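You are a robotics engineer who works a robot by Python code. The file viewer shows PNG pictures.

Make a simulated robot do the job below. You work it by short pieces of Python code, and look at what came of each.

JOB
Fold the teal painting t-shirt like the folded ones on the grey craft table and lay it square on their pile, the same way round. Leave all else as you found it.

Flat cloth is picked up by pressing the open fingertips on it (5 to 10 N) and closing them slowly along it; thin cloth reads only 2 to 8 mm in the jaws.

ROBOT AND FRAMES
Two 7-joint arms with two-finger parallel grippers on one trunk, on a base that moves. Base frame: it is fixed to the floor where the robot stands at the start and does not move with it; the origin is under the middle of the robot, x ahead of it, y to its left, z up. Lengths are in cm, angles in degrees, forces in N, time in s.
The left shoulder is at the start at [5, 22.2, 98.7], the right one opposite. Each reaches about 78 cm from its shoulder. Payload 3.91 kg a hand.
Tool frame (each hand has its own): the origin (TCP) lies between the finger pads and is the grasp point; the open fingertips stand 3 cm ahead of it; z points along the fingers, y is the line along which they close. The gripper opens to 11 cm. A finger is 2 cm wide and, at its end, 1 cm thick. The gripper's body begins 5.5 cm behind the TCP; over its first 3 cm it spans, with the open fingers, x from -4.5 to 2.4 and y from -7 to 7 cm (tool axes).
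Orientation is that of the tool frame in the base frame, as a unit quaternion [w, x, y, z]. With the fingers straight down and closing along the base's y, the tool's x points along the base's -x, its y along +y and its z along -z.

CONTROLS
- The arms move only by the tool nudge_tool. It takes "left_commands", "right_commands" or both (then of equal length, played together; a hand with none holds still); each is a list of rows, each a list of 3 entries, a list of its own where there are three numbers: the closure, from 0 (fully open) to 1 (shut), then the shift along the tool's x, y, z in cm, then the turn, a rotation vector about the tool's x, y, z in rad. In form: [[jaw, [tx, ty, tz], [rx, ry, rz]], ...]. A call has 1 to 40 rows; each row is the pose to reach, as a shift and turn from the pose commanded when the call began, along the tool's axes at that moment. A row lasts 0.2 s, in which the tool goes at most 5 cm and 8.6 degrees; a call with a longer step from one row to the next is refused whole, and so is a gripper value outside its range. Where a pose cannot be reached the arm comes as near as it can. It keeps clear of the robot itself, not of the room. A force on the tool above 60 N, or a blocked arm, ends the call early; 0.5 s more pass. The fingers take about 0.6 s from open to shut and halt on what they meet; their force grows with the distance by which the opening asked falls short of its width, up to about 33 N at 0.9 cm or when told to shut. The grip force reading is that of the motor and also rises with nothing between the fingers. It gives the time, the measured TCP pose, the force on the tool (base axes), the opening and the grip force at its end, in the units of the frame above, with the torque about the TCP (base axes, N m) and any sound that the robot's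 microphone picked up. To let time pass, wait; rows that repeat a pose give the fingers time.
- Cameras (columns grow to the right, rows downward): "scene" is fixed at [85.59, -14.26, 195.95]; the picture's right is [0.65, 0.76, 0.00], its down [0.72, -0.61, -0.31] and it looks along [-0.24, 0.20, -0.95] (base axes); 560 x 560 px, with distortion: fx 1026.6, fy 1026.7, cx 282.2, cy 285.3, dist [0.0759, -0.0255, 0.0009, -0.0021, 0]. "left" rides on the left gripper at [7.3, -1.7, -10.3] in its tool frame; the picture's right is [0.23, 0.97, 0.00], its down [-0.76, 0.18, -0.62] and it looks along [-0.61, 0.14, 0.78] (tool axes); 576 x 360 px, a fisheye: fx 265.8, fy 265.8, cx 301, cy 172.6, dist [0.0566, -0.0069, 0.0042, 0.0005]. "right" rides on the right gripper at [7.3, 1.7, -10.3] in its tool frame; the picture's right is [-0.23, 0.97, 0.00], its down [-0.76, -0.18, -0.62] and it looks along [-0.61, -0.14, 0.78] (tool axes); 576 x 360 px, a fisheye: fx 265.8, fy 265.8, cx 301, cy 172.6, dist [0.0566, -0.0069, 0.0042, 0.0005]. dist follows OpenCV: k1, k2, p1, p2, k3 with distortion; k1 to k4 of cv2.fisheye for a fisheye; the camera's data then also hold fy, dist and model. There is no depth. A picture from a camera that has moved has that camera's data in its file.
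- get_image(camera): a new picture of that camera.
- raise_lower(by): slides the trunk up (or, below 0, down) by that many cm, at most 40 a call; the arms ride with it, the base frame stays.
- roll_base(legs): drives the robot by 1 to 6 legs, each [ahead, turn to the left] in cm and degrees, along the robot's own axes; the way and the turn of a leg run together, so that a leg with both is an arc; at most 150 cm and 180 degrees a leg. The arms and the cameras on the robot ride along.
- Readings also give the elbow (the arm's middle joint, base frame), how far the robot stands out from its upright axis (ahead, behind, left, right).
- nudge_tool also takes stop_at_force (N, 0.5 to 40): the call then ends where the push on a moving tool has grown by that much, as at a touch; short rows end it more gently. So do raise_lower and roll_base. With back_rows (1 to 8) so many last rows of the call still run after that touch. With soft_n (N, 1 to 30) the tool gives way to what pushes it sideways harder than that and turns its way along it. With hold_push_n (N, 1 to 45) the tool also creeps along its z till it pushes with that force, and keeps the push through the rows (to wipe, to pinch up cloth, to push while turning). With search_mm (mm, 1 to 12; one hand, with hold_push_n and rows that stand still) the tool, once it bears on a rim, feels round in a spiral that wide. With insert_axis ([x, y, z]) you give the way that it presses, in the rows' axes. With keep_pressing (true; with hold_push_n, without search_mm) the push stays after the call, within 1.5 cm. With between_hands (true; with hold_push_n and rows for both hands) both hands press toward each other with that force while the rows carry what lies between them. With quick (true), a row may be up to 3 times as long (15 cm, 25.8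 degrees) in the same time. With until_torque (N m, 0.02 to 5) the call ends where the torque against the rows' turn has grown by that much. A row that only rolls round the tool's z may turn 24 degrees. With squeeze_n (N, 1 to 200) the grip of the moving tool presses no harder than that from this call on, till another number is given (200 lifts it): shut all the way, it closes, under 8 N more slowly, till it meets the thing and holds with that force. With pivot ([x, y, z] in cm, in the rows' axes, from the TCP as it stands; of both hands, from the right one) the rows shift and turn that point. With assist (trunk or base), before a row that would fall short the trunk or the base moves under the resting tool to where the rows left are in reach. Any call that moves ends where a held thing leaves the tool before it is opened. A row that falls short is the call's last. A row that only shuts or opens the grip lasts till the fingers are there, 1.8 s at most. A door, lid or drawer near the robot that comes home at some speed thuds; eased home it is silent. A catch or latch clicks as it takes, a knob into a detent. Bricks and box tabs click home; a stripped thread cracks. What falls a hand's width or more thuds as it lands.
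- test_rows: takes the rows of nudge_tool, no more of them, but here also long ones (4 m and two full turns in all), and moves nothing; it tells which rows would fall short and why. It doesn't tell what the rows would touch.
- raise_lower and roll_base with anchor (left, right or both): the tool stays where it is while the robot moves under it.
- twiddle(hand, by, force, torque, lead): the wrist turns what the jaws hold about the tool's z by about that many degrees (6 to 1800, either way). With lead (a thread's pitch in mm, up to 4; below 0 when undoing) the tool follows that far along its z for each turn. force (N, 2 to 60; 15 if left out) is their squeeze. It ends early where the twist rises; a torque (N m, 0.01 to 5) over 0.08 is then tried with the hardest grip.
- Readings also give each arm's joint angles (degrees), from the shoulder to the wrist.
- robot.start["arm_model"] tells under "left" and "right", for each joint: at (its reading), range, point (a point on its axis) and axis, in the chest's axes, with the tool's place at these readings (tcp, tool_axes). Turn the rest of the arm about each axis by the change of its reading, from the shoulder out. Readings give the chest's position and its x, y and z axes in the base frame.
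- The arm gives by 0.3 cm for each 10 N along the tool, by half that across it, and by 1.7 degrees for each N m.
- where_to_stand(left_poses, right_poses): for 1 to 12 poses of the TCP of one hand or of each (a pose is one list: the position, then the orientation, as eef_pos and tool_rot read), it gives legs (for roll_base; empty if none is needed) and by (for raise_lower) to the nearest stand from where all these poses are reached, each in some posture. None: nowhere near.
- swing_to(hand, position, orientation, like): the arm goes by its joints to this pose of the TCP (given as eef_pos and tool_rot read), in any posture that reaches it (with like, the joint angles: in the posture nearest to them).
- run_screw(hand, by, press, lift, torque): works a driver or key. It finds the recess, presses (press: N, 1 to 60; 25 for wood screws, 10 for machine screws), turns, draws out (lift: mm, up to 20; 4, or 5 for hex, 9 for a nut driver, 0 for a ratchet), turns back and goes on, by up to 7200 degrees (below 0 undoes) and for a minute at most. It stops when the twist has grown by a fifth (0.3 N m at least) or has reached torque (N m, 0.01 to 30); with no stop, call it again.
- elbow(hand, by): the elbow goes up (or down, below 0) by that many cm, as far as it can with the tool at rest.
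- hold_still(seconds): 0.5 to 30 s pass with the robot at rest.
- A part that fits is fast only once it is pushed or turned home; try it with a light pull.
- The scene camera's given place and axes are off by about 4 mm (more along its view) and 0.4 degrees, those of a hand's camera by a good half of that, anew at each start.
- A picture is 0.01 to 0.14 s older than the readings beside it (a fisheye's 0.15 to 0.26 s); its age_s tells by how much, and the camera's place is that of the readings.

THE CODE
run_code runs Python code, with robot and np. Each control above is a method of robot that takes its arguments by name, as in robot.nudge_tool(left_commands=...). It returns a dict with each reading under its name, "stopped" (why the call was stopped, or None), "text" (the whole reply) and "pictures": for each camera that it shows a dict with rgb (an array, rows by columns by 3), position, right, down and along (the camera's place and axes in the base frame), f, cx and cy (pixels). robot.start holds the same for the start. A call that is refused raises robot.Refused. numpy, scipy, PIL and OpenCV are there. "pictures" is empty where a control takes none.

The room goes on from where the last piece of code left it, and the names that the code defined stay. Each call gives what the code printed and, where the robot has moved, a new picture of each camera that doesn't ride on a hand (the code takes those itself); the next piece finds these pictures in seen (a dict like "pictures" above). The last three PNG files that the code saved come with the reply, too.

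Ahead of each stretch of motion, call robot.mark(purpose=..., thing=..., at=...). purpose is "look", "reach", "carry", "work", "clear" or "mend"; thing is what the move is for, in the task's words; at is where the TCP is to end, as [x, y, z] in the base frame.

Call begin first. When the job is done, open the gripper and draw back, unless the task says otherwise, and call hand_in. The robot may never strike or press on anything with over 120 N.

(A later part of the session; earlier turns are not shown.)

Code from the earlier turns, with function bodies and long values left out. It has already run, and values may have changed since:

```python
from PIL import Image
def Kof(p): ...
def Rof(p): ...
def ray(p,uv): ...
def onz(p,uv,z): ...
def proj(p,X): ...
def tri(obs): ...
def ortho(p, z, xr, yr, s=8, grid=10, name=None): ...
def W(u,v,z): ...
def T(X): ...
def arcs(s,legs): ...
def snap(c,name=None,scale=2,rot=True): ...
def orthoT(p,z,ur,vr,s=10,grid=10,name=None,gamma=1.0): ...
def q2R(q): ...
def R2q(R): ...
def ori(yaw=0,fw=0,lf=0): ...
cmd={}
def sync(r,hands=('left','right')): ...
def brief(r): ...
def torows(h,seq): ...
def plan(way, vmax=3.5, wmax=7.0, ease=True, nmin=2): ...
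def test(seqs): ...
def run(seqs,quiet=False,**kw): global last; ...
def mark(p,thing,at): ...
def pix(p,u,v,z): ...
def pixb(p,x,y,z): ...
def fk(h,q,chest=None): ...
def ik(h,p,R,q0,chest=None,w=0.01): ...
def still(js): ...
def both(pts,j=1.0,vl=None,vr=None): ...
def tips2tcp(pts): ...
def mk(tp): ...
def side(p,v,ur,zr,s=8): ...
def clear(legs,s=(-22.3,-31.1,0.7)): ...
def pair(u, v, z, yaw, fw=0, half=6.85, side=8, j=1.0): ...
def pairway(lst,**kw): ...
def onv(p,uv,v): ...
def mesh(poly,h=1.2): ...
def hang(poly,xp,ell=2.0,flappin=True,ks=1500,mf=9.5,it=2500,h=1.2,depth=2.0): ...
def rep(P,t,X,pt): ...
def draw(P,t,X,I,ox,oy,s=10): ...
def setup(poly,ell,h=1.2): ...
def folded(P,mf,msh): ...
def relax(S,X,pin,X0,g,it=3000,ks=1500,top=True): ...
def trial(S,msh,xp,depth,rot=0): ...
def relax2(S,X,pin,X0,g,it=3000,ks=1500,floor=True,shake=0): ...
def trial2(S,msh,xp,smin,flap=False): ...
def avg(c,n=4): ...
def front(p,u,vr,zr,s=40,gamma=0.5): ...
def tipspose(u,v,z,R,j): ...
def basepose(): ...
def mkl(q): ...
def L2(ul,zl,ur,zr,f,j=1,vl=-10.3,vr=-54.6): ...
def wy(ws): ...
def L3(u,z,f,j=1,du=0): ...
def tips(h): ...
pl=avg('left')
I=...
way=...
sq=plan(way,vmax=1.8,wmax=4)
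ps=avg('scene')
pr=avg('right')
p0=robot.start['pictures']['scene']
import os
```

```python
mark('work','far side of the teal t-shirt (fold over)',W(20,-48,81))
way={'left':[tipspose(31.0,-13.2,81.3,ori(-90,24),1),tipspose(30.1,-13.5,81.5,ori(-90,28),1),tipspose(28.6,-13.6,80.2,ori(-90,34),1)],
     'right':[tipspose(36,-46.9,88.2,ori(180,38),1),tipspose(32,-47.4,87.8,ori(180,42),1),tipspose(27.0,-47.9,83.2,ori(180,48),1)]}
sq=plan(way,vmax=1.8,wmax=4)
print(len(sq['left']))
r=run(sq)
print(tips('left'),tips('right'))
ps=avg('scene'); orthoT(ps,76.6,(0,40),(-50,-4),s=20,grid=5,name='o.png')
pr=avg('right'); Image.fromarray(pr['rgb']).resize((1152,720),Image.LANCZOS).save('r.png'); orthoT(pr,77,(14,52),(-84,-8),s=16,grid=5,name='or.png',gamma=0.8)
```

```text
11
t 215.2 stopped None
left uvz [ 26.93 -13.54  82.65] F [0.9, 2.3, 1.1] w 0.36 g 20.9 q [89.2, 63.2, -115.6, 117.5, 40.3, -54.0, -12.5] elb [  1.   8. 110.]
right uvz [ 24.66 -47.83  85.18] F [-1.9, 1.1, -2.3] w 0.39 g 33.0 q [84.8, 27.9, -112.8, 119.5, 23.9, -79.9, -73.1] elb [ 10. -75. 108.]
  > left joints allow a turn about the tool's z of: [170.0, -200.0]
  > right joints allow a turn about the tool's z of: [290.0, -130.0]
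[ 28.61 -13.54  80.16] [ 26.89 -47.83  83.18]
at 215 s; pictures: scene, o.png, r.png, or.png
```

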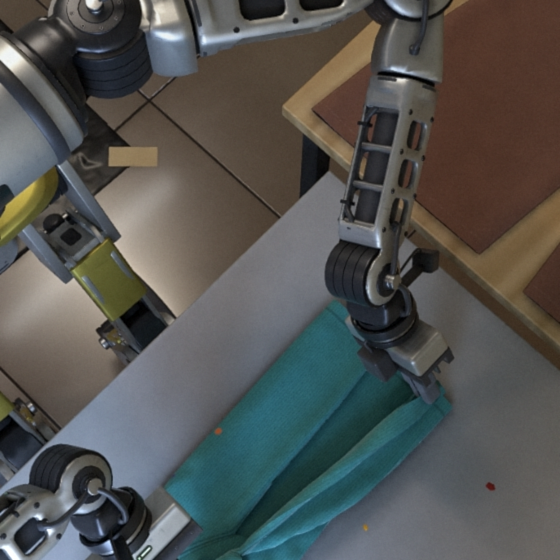

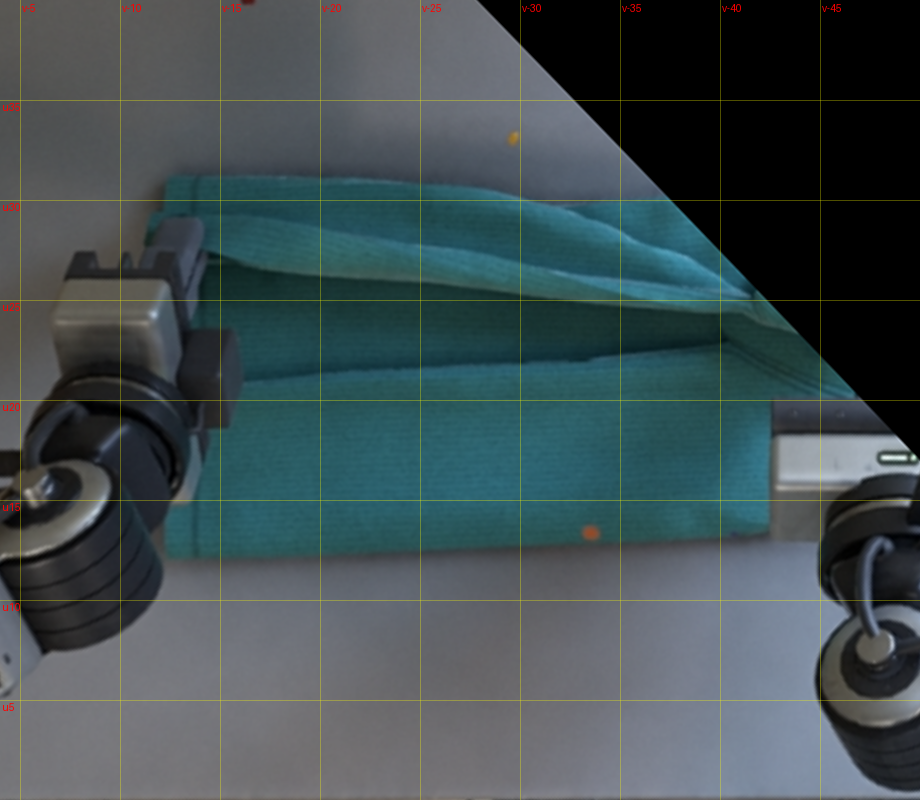

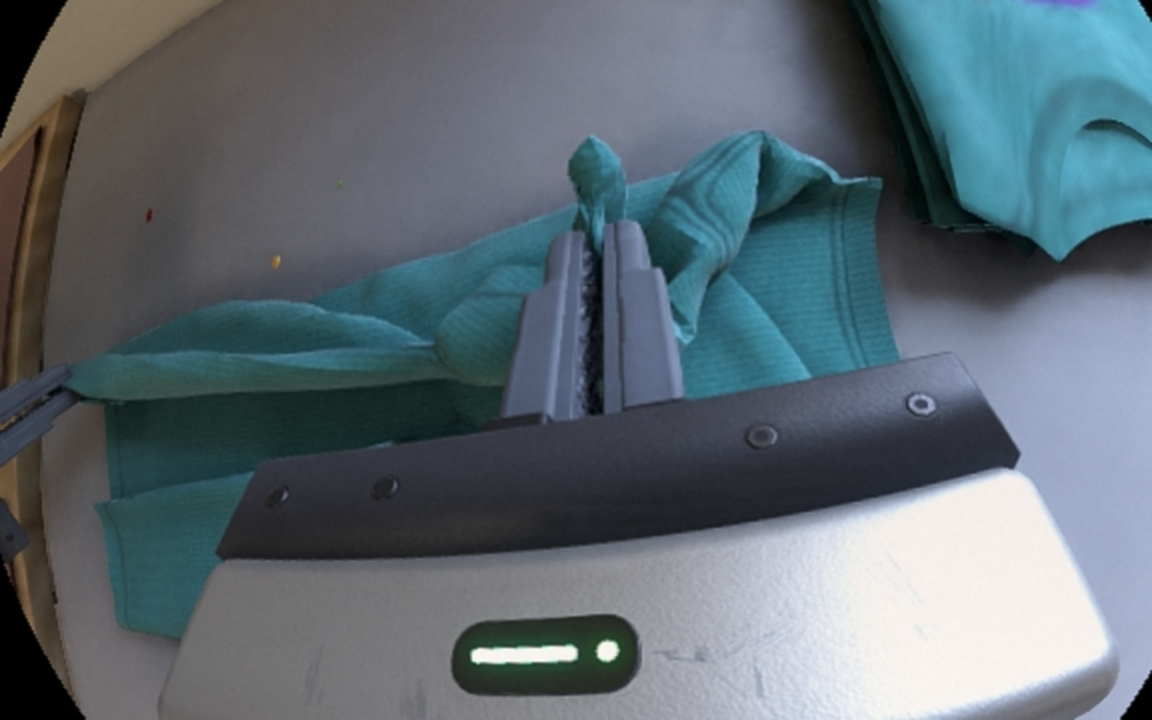

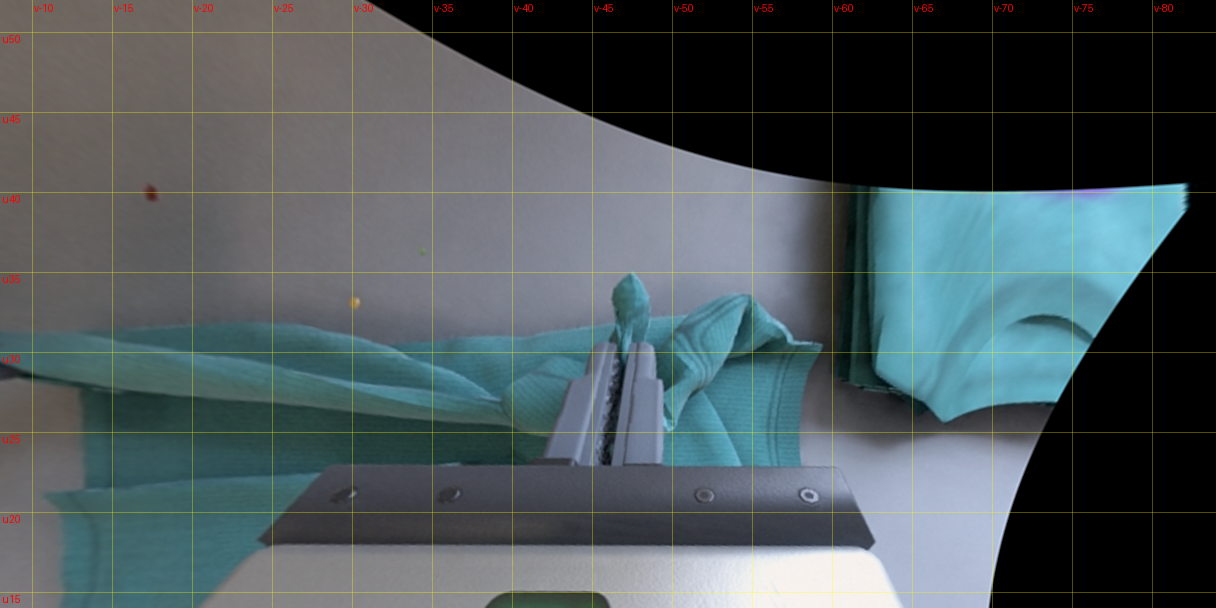

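```python
way={'left':[tipspose(27.4,-13.6,79.1,ori(-90,38),1),tipspose(26.0,-13.6,78.0,ori(-90,42),1)],
     'right':[tipspose(23.8,-48.2,80.9,ori(180,52),1),tipspose(20.3,-48.5,78.9,ori(180,55),1)]}
sq=plan(way,vmax=1.6,wmax=4)
print(len(sq['left']))
r=run(sq)
print(tips('left'),tips('right'))
ps=avg('scene'); orthoT(ps,76.6,(0,40),(-50,-4),s=20,grid=5,name='o.png')
pr=avg('right'); Image.fromarray(pr['rgb']).resize((1152,720),Image.LANCZOS).save('r.png')
pl=snap('left','l.png')
```

```text
8
t 217.5 stopped None
left uvz [ 24.04 -13.52  80.21] F [1.0, 0.3, 1.7] w 0.36 g 21.1 q [79.9, 66.6, -116.1, 123.3, 16.9, -54.3, 1.2] elb [ -1.   9. 108.]
right uvz [ 17.81 -48.41  80.63] F [-0.3, 3.9, -0.9] w 0.39 g 33.0 q [74.3, 25.7, -121.9, 126.1, 3.2, -93.4, -62.1] elb [ 10. -74. 103.]
  > left joints allow a turn about the tool's z of: [190.0, -270.0]
  > right joints allow a turn about the tool's z of: [290.0, -140.0]
[ 26.04 -13.53  77.98] [ 20.26 -48.42  78.9 ]
at 218 s; pictures: scene, o.png, r.png, l.png
```

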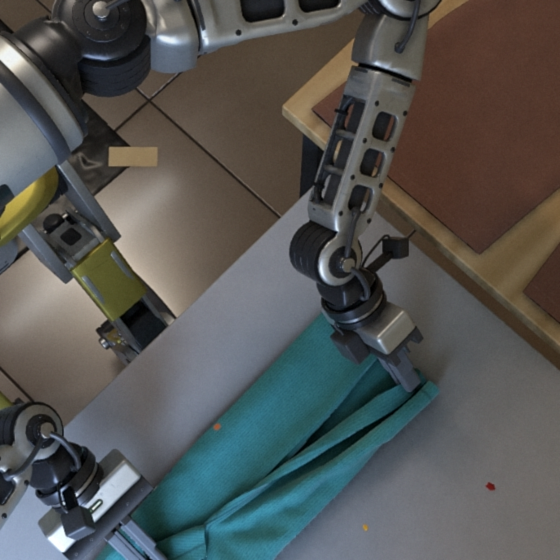

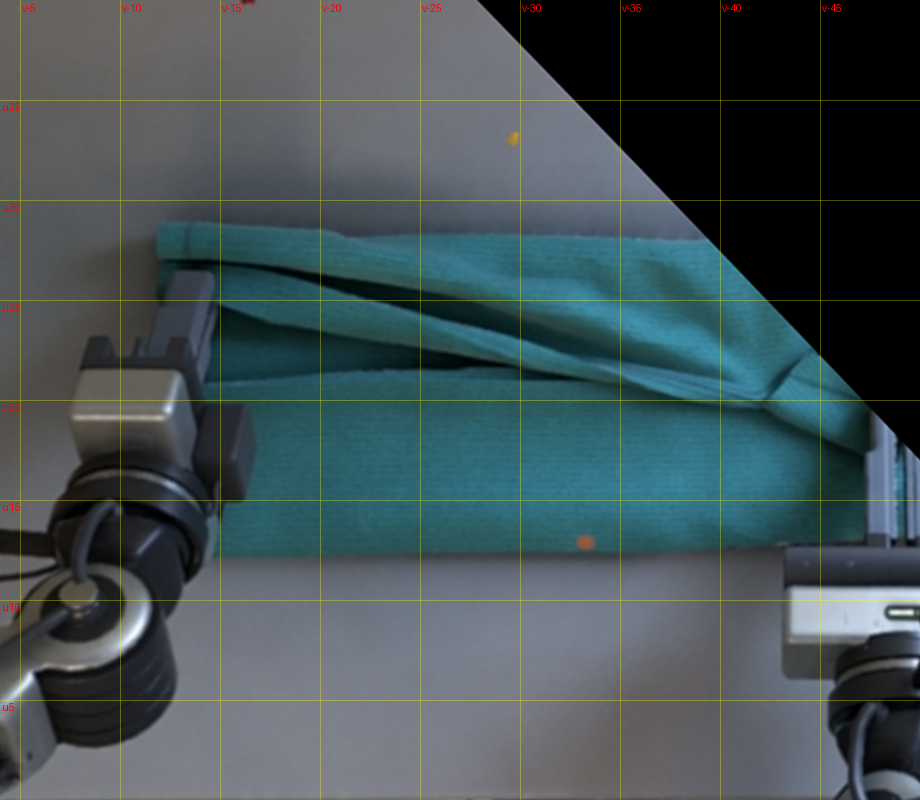

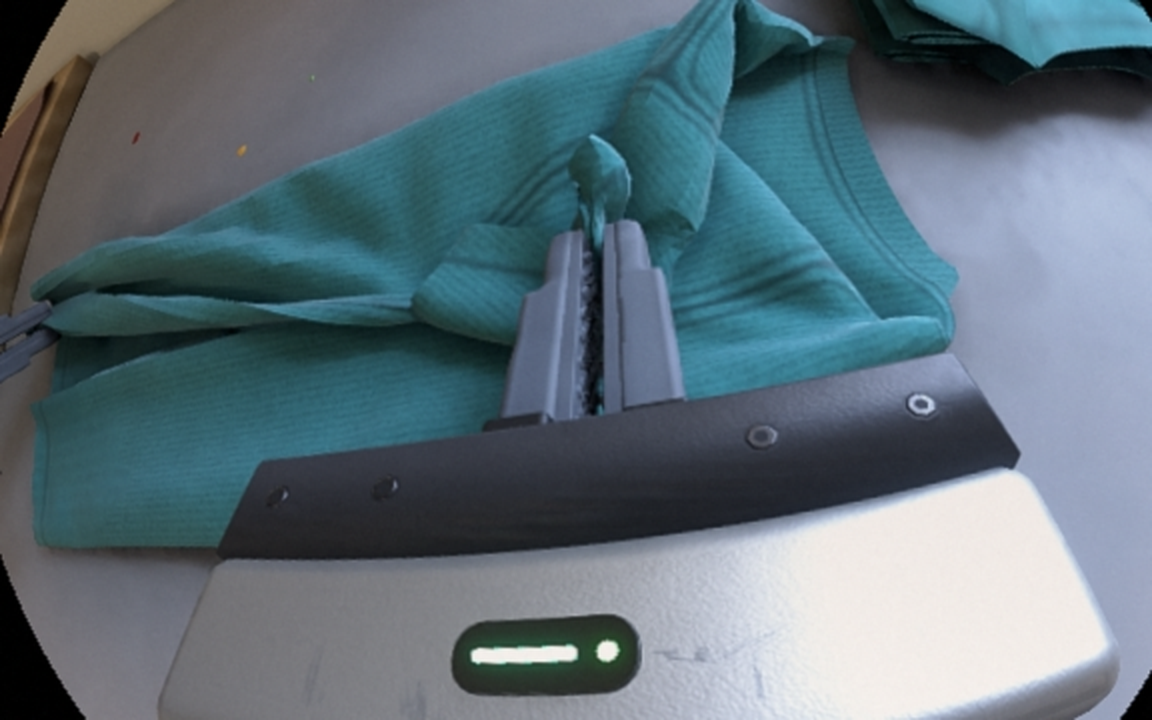

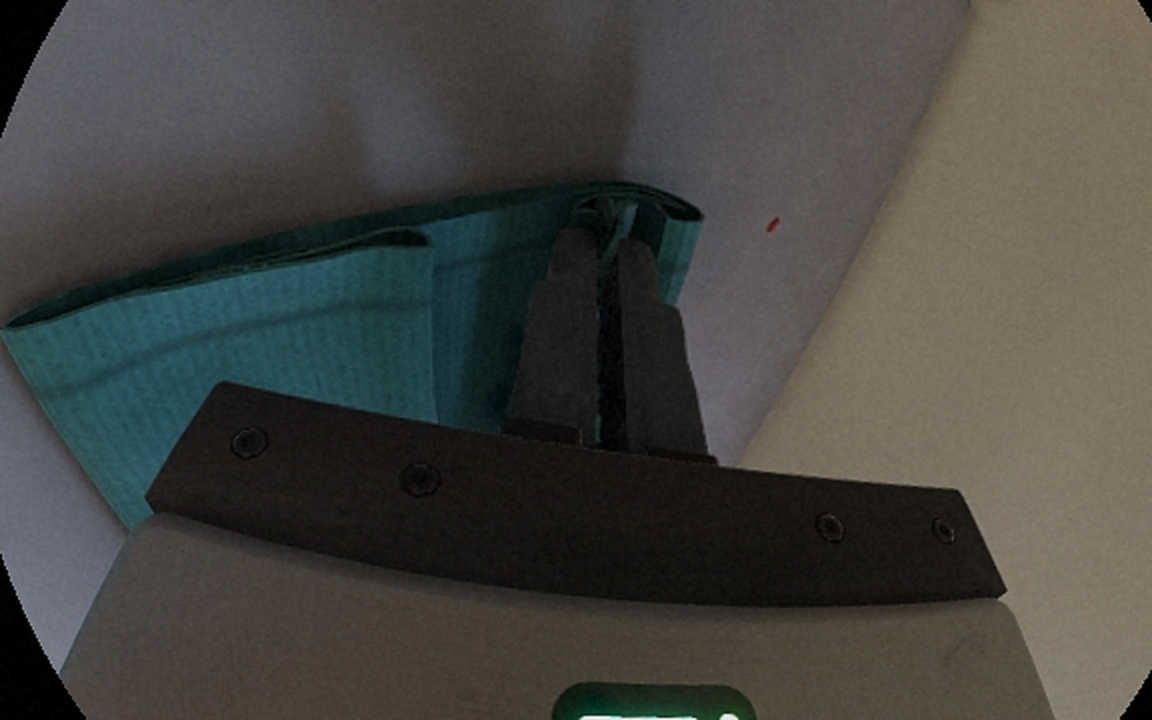

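```python
way={'left':[tipspose(29.0,-13.6,79.6,ori(-90,42),1)],
     'right':[tipspose(25.8,-48.0,80.0,ori(180,55),1)]}
sq=plan(way,vmax=1.3,wmax=4)
print(len(sq['left']))
r=run(sq)
print(tips('left'),tips('right'))
ps=avg('scene'); orthoT(ps,76.6,(0,40),(-50,-4),s=20,grid=5,name='o.png')
pr=avg('right'); Image.fromarray(pr['rgb']).resize((1152,720),Image.LANCZOS).save('r.png')
pl=snap('left','l.png')
```

```text
7
t 219.9 stopped None
left uvz [ 27.03 -13.57  81.81] F [0.5, 2.8, -0.3] w 0.36 g 21.1 q [85.5, 63.9, -117.3, 119.1, 23.6, -52.4, -1.8] elb [  1.   8. 109.]
right uvz [ 23.27 -47.92  81.75] F [-4.4, 1.2, -2.0] w 0.39 g 32.6 q [78.6, 25.8, -118.5, 118.7, 9.0, -84.2, -65.7] elb [ 10. -74. 105.]
  > left joints allow a turn about the tool's z of: [190.0, -270.0]
  > right joints allow a turn about the tool's z of: [290.0, -140.0]
[ 29.03 -13.58  79.58] [ 25.72 -47.94  80.02]
at 222 s; pictures: scene, o.png, r.png, l.png
```

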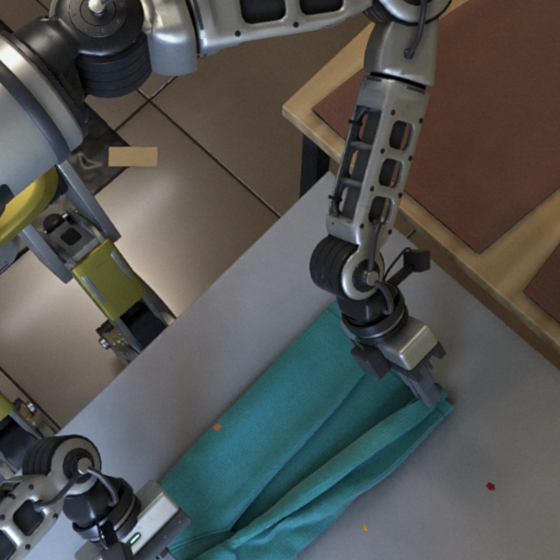

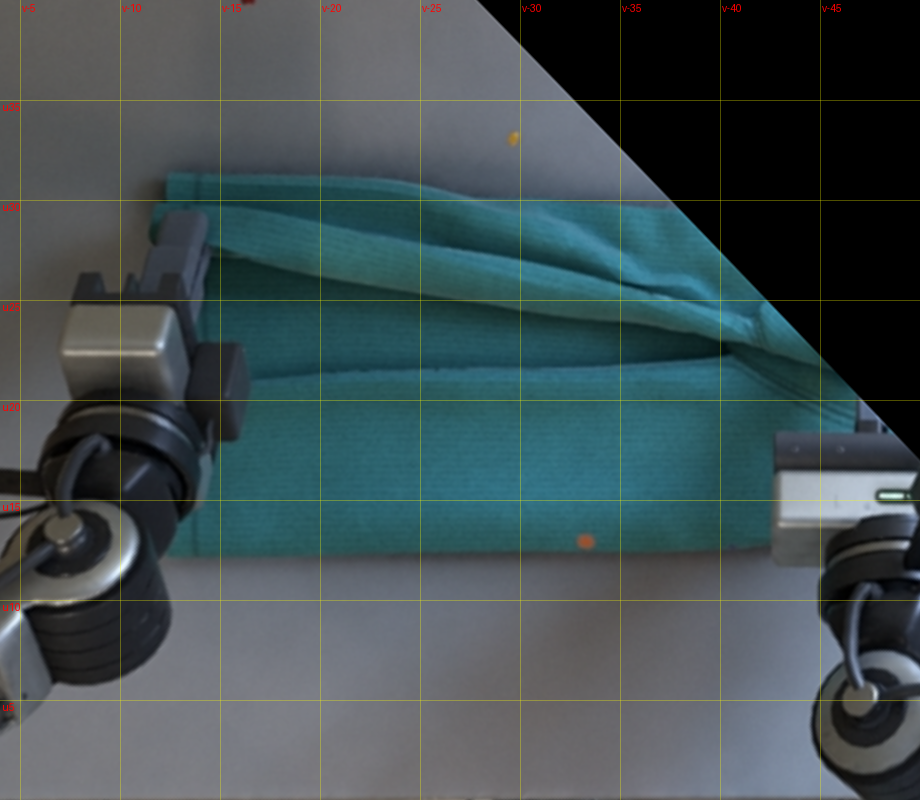

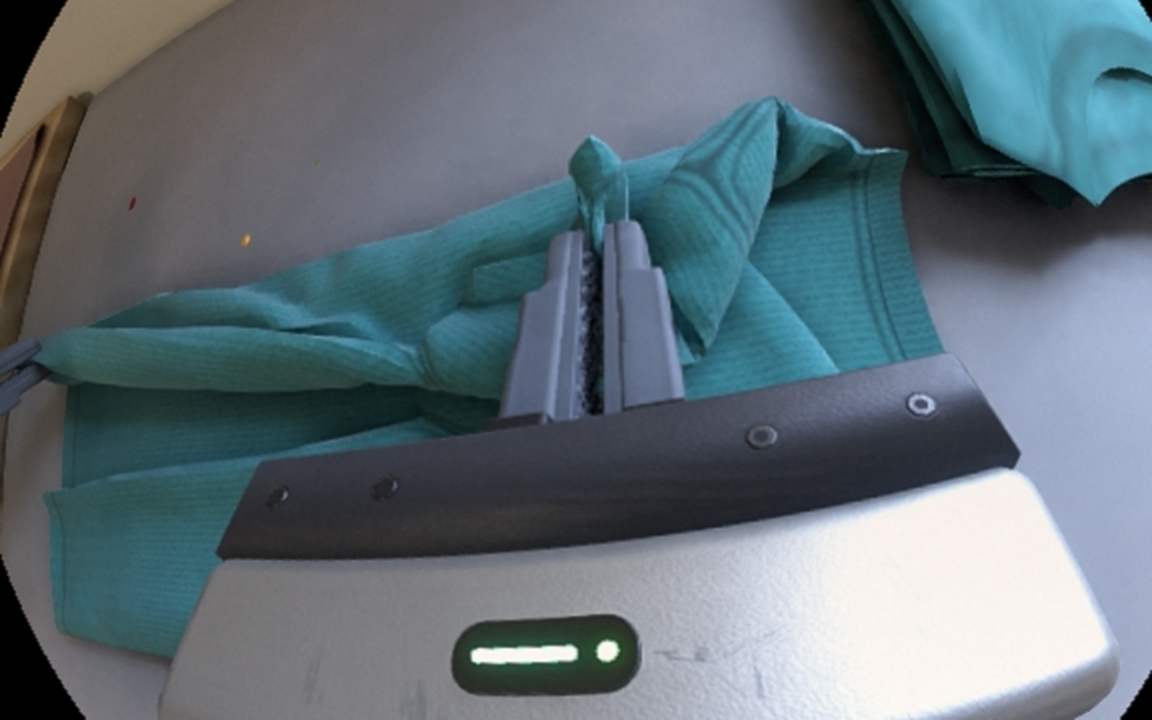

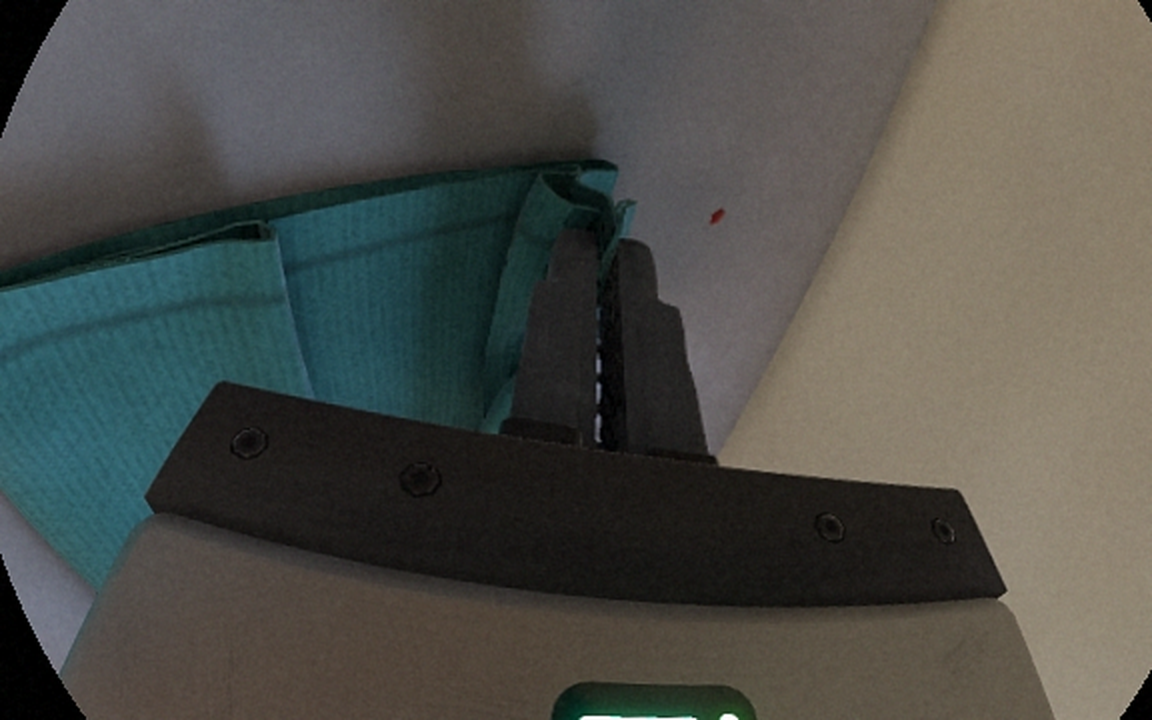

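```python
mark('clear','far side of the teal t-shirt',W(21,-13.6,86))
way={'left':[tipspose(28.4,-13.6,79.7,ori(-90,42),0.78),tipspose(26.0,-13.6,80.0,ori(-90,40),0.64),tipspose(22.5,-13.6,83.0,ori(-90,30),0.64)],
     'right':[tipspose(25.7,-47.5,80.1,ori(180,55),1),tipspose(25.3,-46.9,80.2,ori(180,55),1),tipspose(24.8,-46.6,80.3,ori(180,55),1)]}
sq=plan(way,vmax=1.1,wmax=4)
print(len(sq['left']),[round(s[2],2) for s in sq['left']])
r=run(sq)
print(tips('left'),tips('right'))
ps=avg('scene'); orthoT(ps,76.6,(0,40),(-50,-4),s=20,grid=5,name='o.png')
pr=avg('right'); Image.fromarray(pr['rgb']).resize((1152,720),Image.LANCZOS).save('r.png')
pl=snap('left','l.png')
```

```text
9 [np.float64(0.86), np.float64(0.75), np.float64(0.69), np.float64(0.64), np.float64(0.64), np.float64(0.64), np.float64(0.64), np.float64(0.64), np.float64(0.64)]
t 224.9 stopped None
left uvz [ 20.99 -13.54  85.54] F [1.6, 1.1, -0.5] w 3.94 g 0.0 q [93.6, 71.4, -115.6, 130.7, 45.2, -61.5, -14.7] elb [ -3.  10. 111.]
right uvz [ 22.3  -46.45  81.99] F [-1.7, -0.4, -2.5] w 0.39 g 32.6 q [77.7, 23.1, -117.6, 119.1, 9.7, -87.4, -65.4] elb [ 11. -73. 104.]
  > left joints allow a turn about the tool's z of: [170.0, -190.0]
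  > right joints allow a turn about the tool's z of: [280.0, -140.0]
[ 22.5  -13.54  82.95] [ 24.75 -46.46  80.26]
at 227 s; pictures: scene, o.png, r.png, l.png
```

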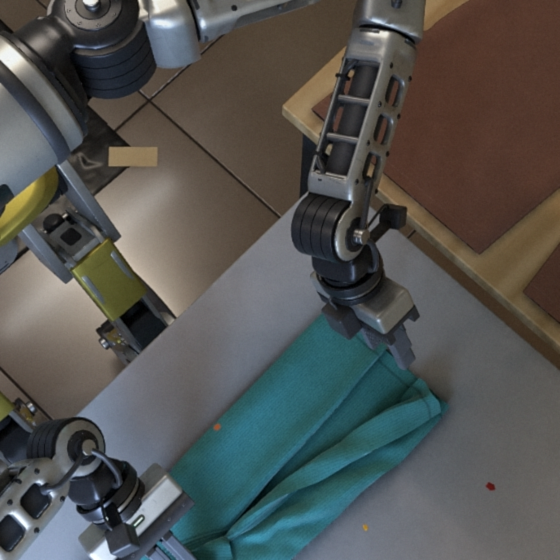

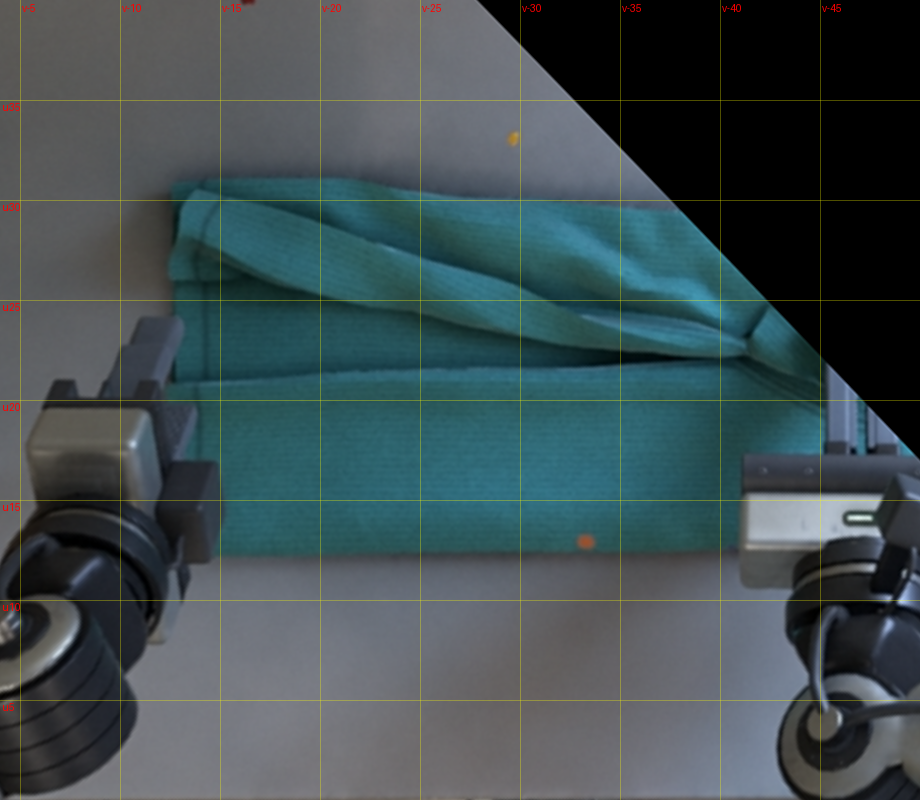

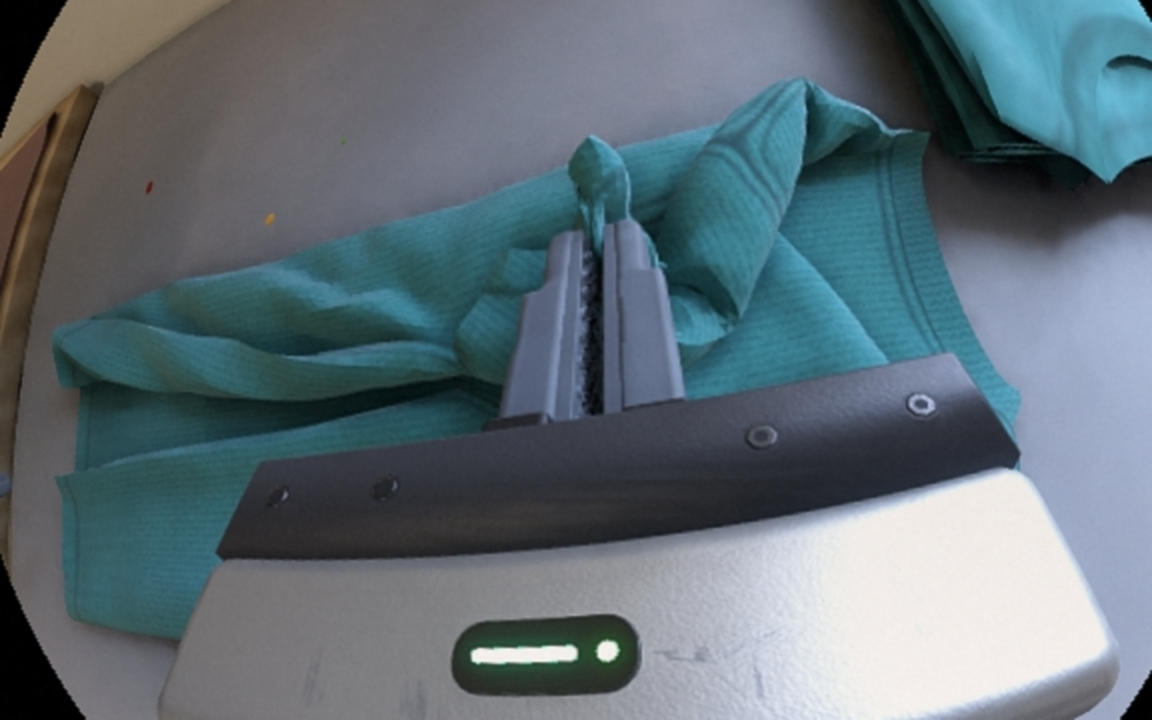

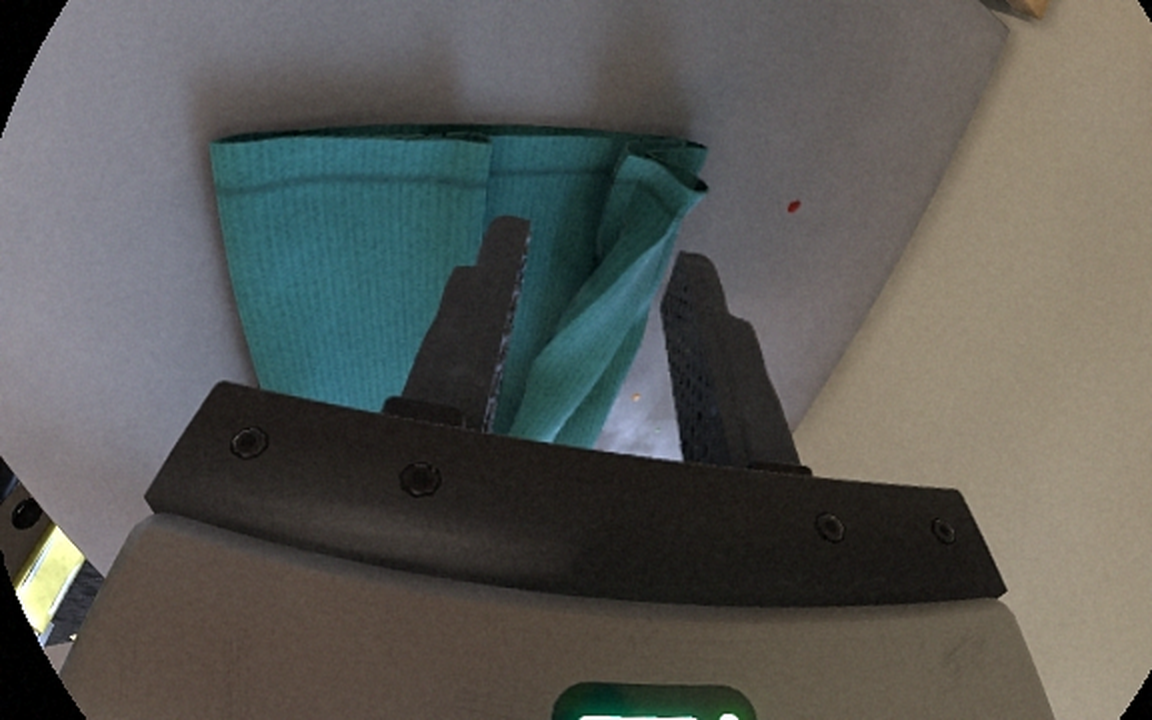

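```python
Rh=ori(-90,5,-15)
mark('reach','fold of the teal t-shirt (hold it down)',tipspose(28.2,-35,76.6,Rh,1)[0])
way={'left':[tipspose(25.5,-24,83.5,ori(-90,17,-8),0.9),tipspose(28.0,-34,81.0,Rh,1),tipspose(28.2,-35,77.6,Rh,1)]}
sq=plan(way,vmax=3.2,wmax=6)
print(len(sq['left']))
t=robot.test_rows(left_commands=torows('left',sq['left'])); print(t['text'][:400])
```

```text
10
every row is in reach
at 228 s; pictures: scene
```

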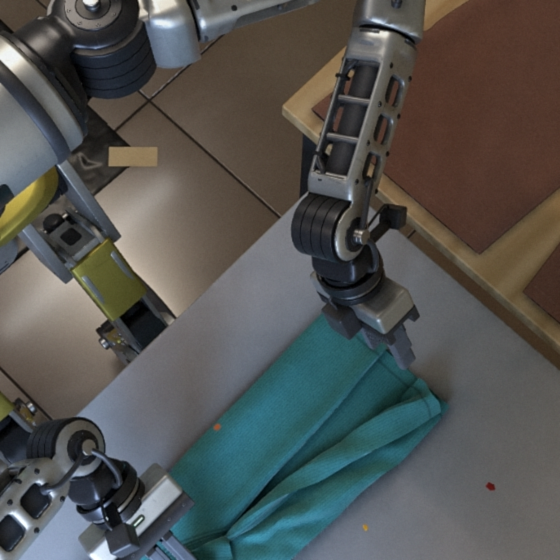

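```python
r=run(sq,quiet=True)
r=run({'left':[(cmd['left'][0],cmd['left'][1],1)]*8},hold_push_n=4,keep_pressing=True)
print(tips('left'),tips('right'))
pr=avg('right'); Image.fromarray(pr['rgb']).resize((1152,720),Image.LANCZOS).save('r.png')
pl=snap('left','l.png')
```

```text
t 234.4 stopped None
left uvz [ 28.06 -34.32  79.97] F [1.5, 3.9, 2.8] w 0.0 g 26.4 q [84.3, 28.0, -105.8, 88.7, 87.1, -55.9, -26.3] elb [ 13.  -6. 108.]
right uvz [ 22.3  -46.48  81.99] F [-1.8, 1.3, -2.3] w 0.39 g 32.7 q [78.1, 23.2, -117.3, 119.6, 10.2, -87.6, -65.7] elb [ 11. -73. 104.]
  > left joints allow a turn about the tool's z of: [140.0, -200.0]
[ 28.34 -35.08  77.08] [ 24.76 -46.49  80.26]
at 235 s; pictures: scene, r.png, l.png
```

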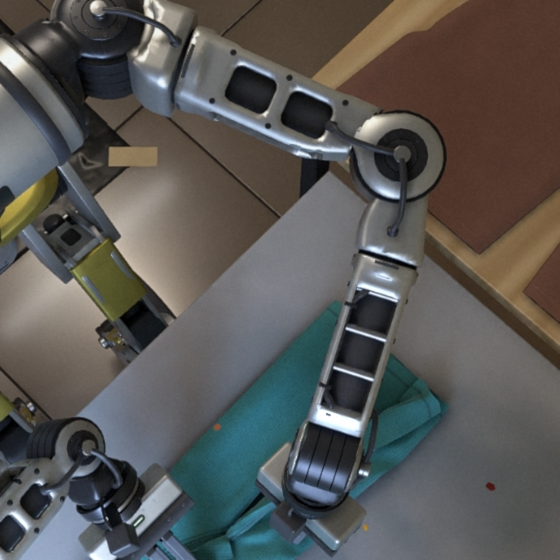

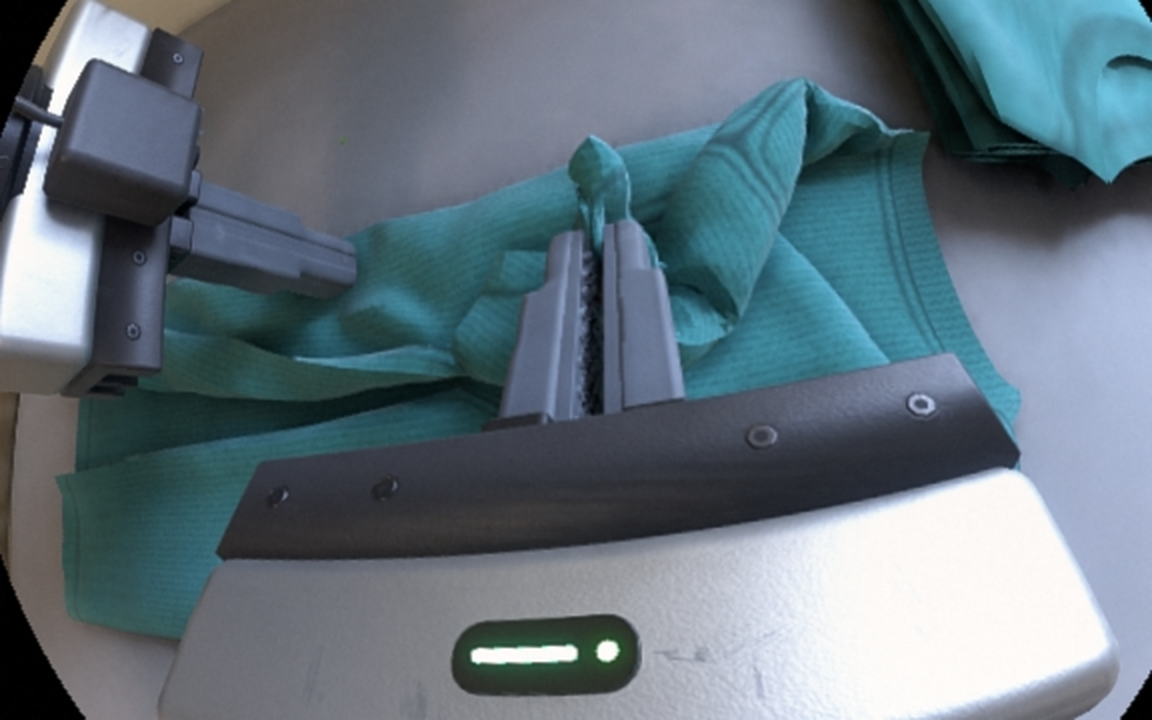

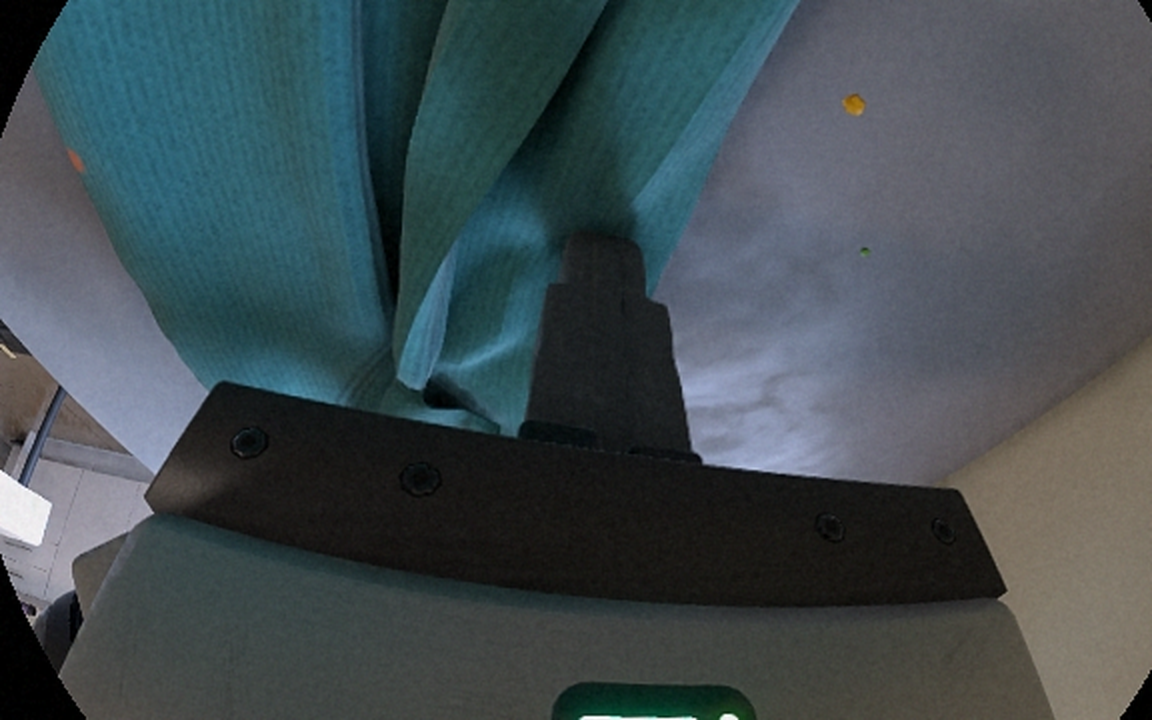

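```python
mark('work','far sleeve of the teal t-shirt (draw flat)',tipspose(19.3,-46.3,79.6,ori(180,55),1)[0])
pL=cmd['left'][0]+0.35*cmd['left'][1].apply([0,0,1])
way={'left':[(pL,cmd['left'][1],1),(pL,cmd['left'][1],1)],
     'right':[tipspose(24.0,-46.4,80.3,ori(180,55),1),tipspose(19.3,-46.3,79.6,ori(180,55),1)]}
sq=plan(way,vmax=1.2,wmax=4)
r=run(sq)
print(tips('left'),tips('right'))
pr=avg('right'); Image.fromarray(pr['rgb']).resize((1152,720),Image.LANCZOS).save('r.png'); orthoT(pr,77,(10,42),(-70,-8),s=18,grid=5,name='or.png',gamma=0.8)
pl=snap('left','l.png')
```

```text
t 236.3 stopped None
left uvz [ 28.02 -34.41  79.7 ] F [1.4, 2.9, 3.4] w 0.0 g 25.9 q [83.9, 27.8, -105.8, 88.4, 86.8, -55.7, -26.2] elb [ 13.  -6. 107.]
right uvz [ 16.79 -46.22  81.33] F [-0.5, 1.3, -2.5] w 0.39 g 32.9 q [73.9, 21.2, -119.9, 126.6, 5.9, -97.9, -62.1] elb [ 10. -72. 102.]
  > left joints allow a turn about the tool's z of: [140.0, -200.0]
  > right joints allow a turn about the tool's z of: [260.0, -150.0]
[ 28.3  -35.17  76.81] [ 19.25 -46.23  79.6 ]
at 238 s; pictures: scene, r.png, or.png, l.png
```

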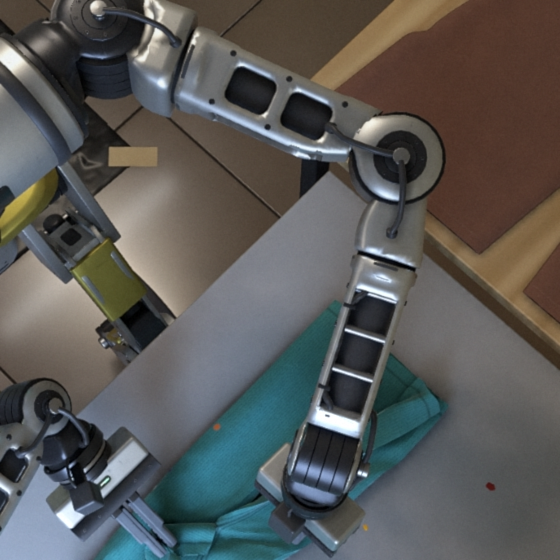

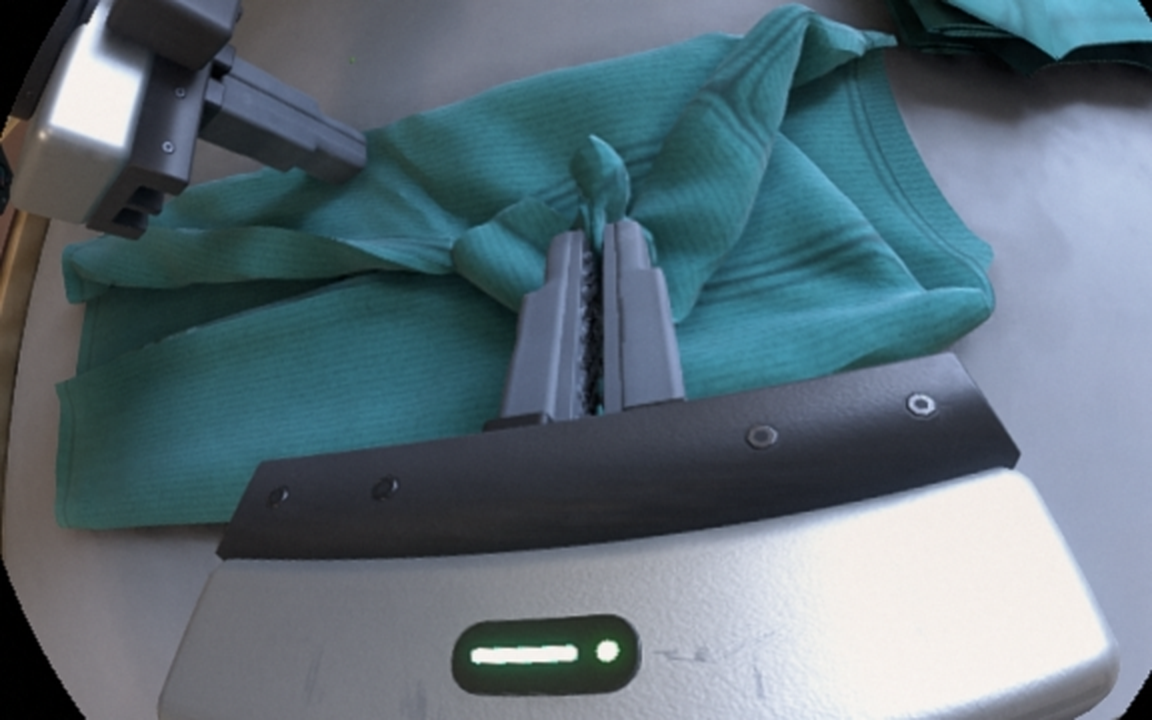

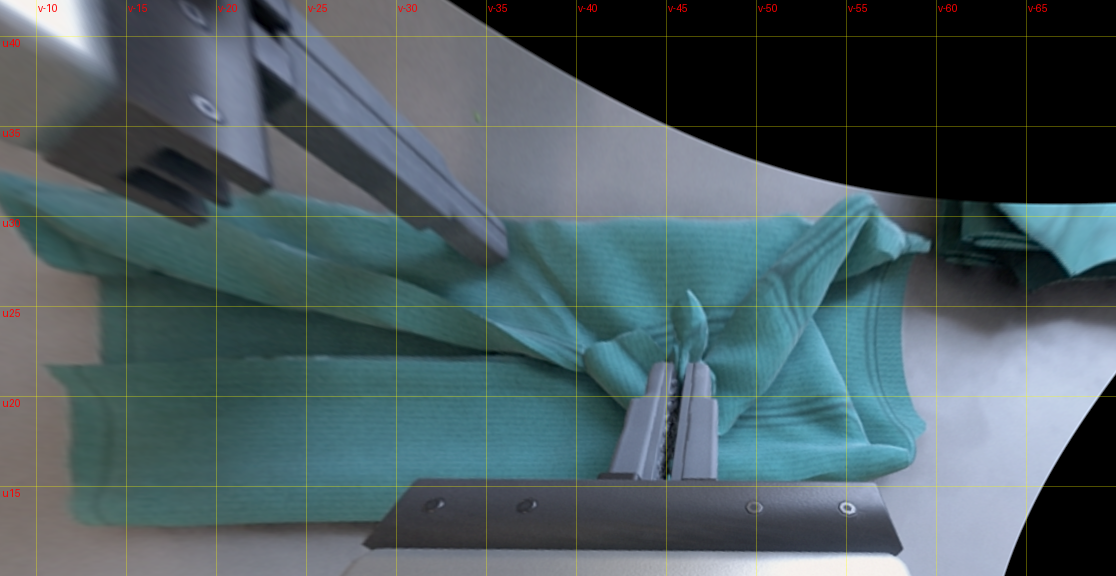

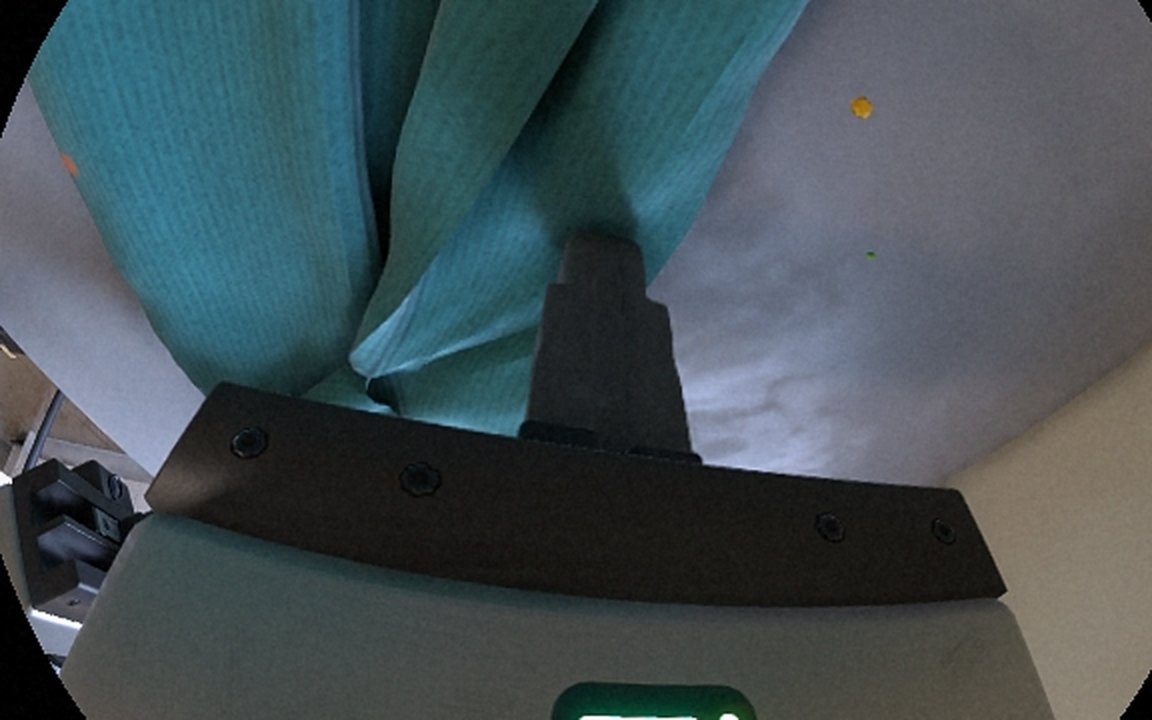

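```python
Rh2=ori(-90,0,-28)
mark('mend','far fold of the teal t-shirt',tipspose(32,-41,81.5,Rh2,1)[0])
way={'left':[tipspose(28.6,-35.0,79.5,Rh,1),tipspose(32,-39,81.5,Rh2,1)],
     'right':[tipspose(22.5,-46.5,80.6,ori(180,55),1),tipspose(28.0,-46.9,82.3,ori(180,55),1)]}
sq=plan(way,vmax=1.6,wmax=5)
t=robot.test_rows(left_commands=torows('left',sq['left']),right_commands=torows('right',sq['right'])); print(t['text'][:400])
if 'every row' in t['text']:
    r=run(sq)
    print(tips('left'),tips('right'))
    pr=avg('right'); Image.fromarray(pr['rgb']).resize((1152,720),Image.LANCZOS).save('r.png'); orthoT(pr,77,(10,42),(-70,-8),s=18,grid=5,name='or.png',gamma=0.8)
    pl=snap('left','l.png')
```

```text
every row is in reach
t 240.5 stopped None
left uvz [ 31.91 -37.57  84.13] F [0.1, 0.7, -0.7] w 0.0 g 25.6 q [80.2, 24.8, -94.2, 74.0, 103.9, -58.3, -45.6] elb [ 13.  -8. 106.]
right uvz [ 25.47 -46.84  84.01] F [-3.5, 2.7, -2.3] w 0.39 g 33.0 q [81.1, 24.8, -114.8, 116.5, 13.9, -82.6, -69.3] elb [ 11. -73. 106.]
  > left joints allow a turn about the tool's z of: [120.0, -240.0]
  > right joints allow a turn about the tool's z of: [280.0, -140.0]
[ 31.9  -39.    81.49] [ 27.93 -46.85  82.28]
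at 240 s; pictures: scene, r.png, or.png, l.png
```

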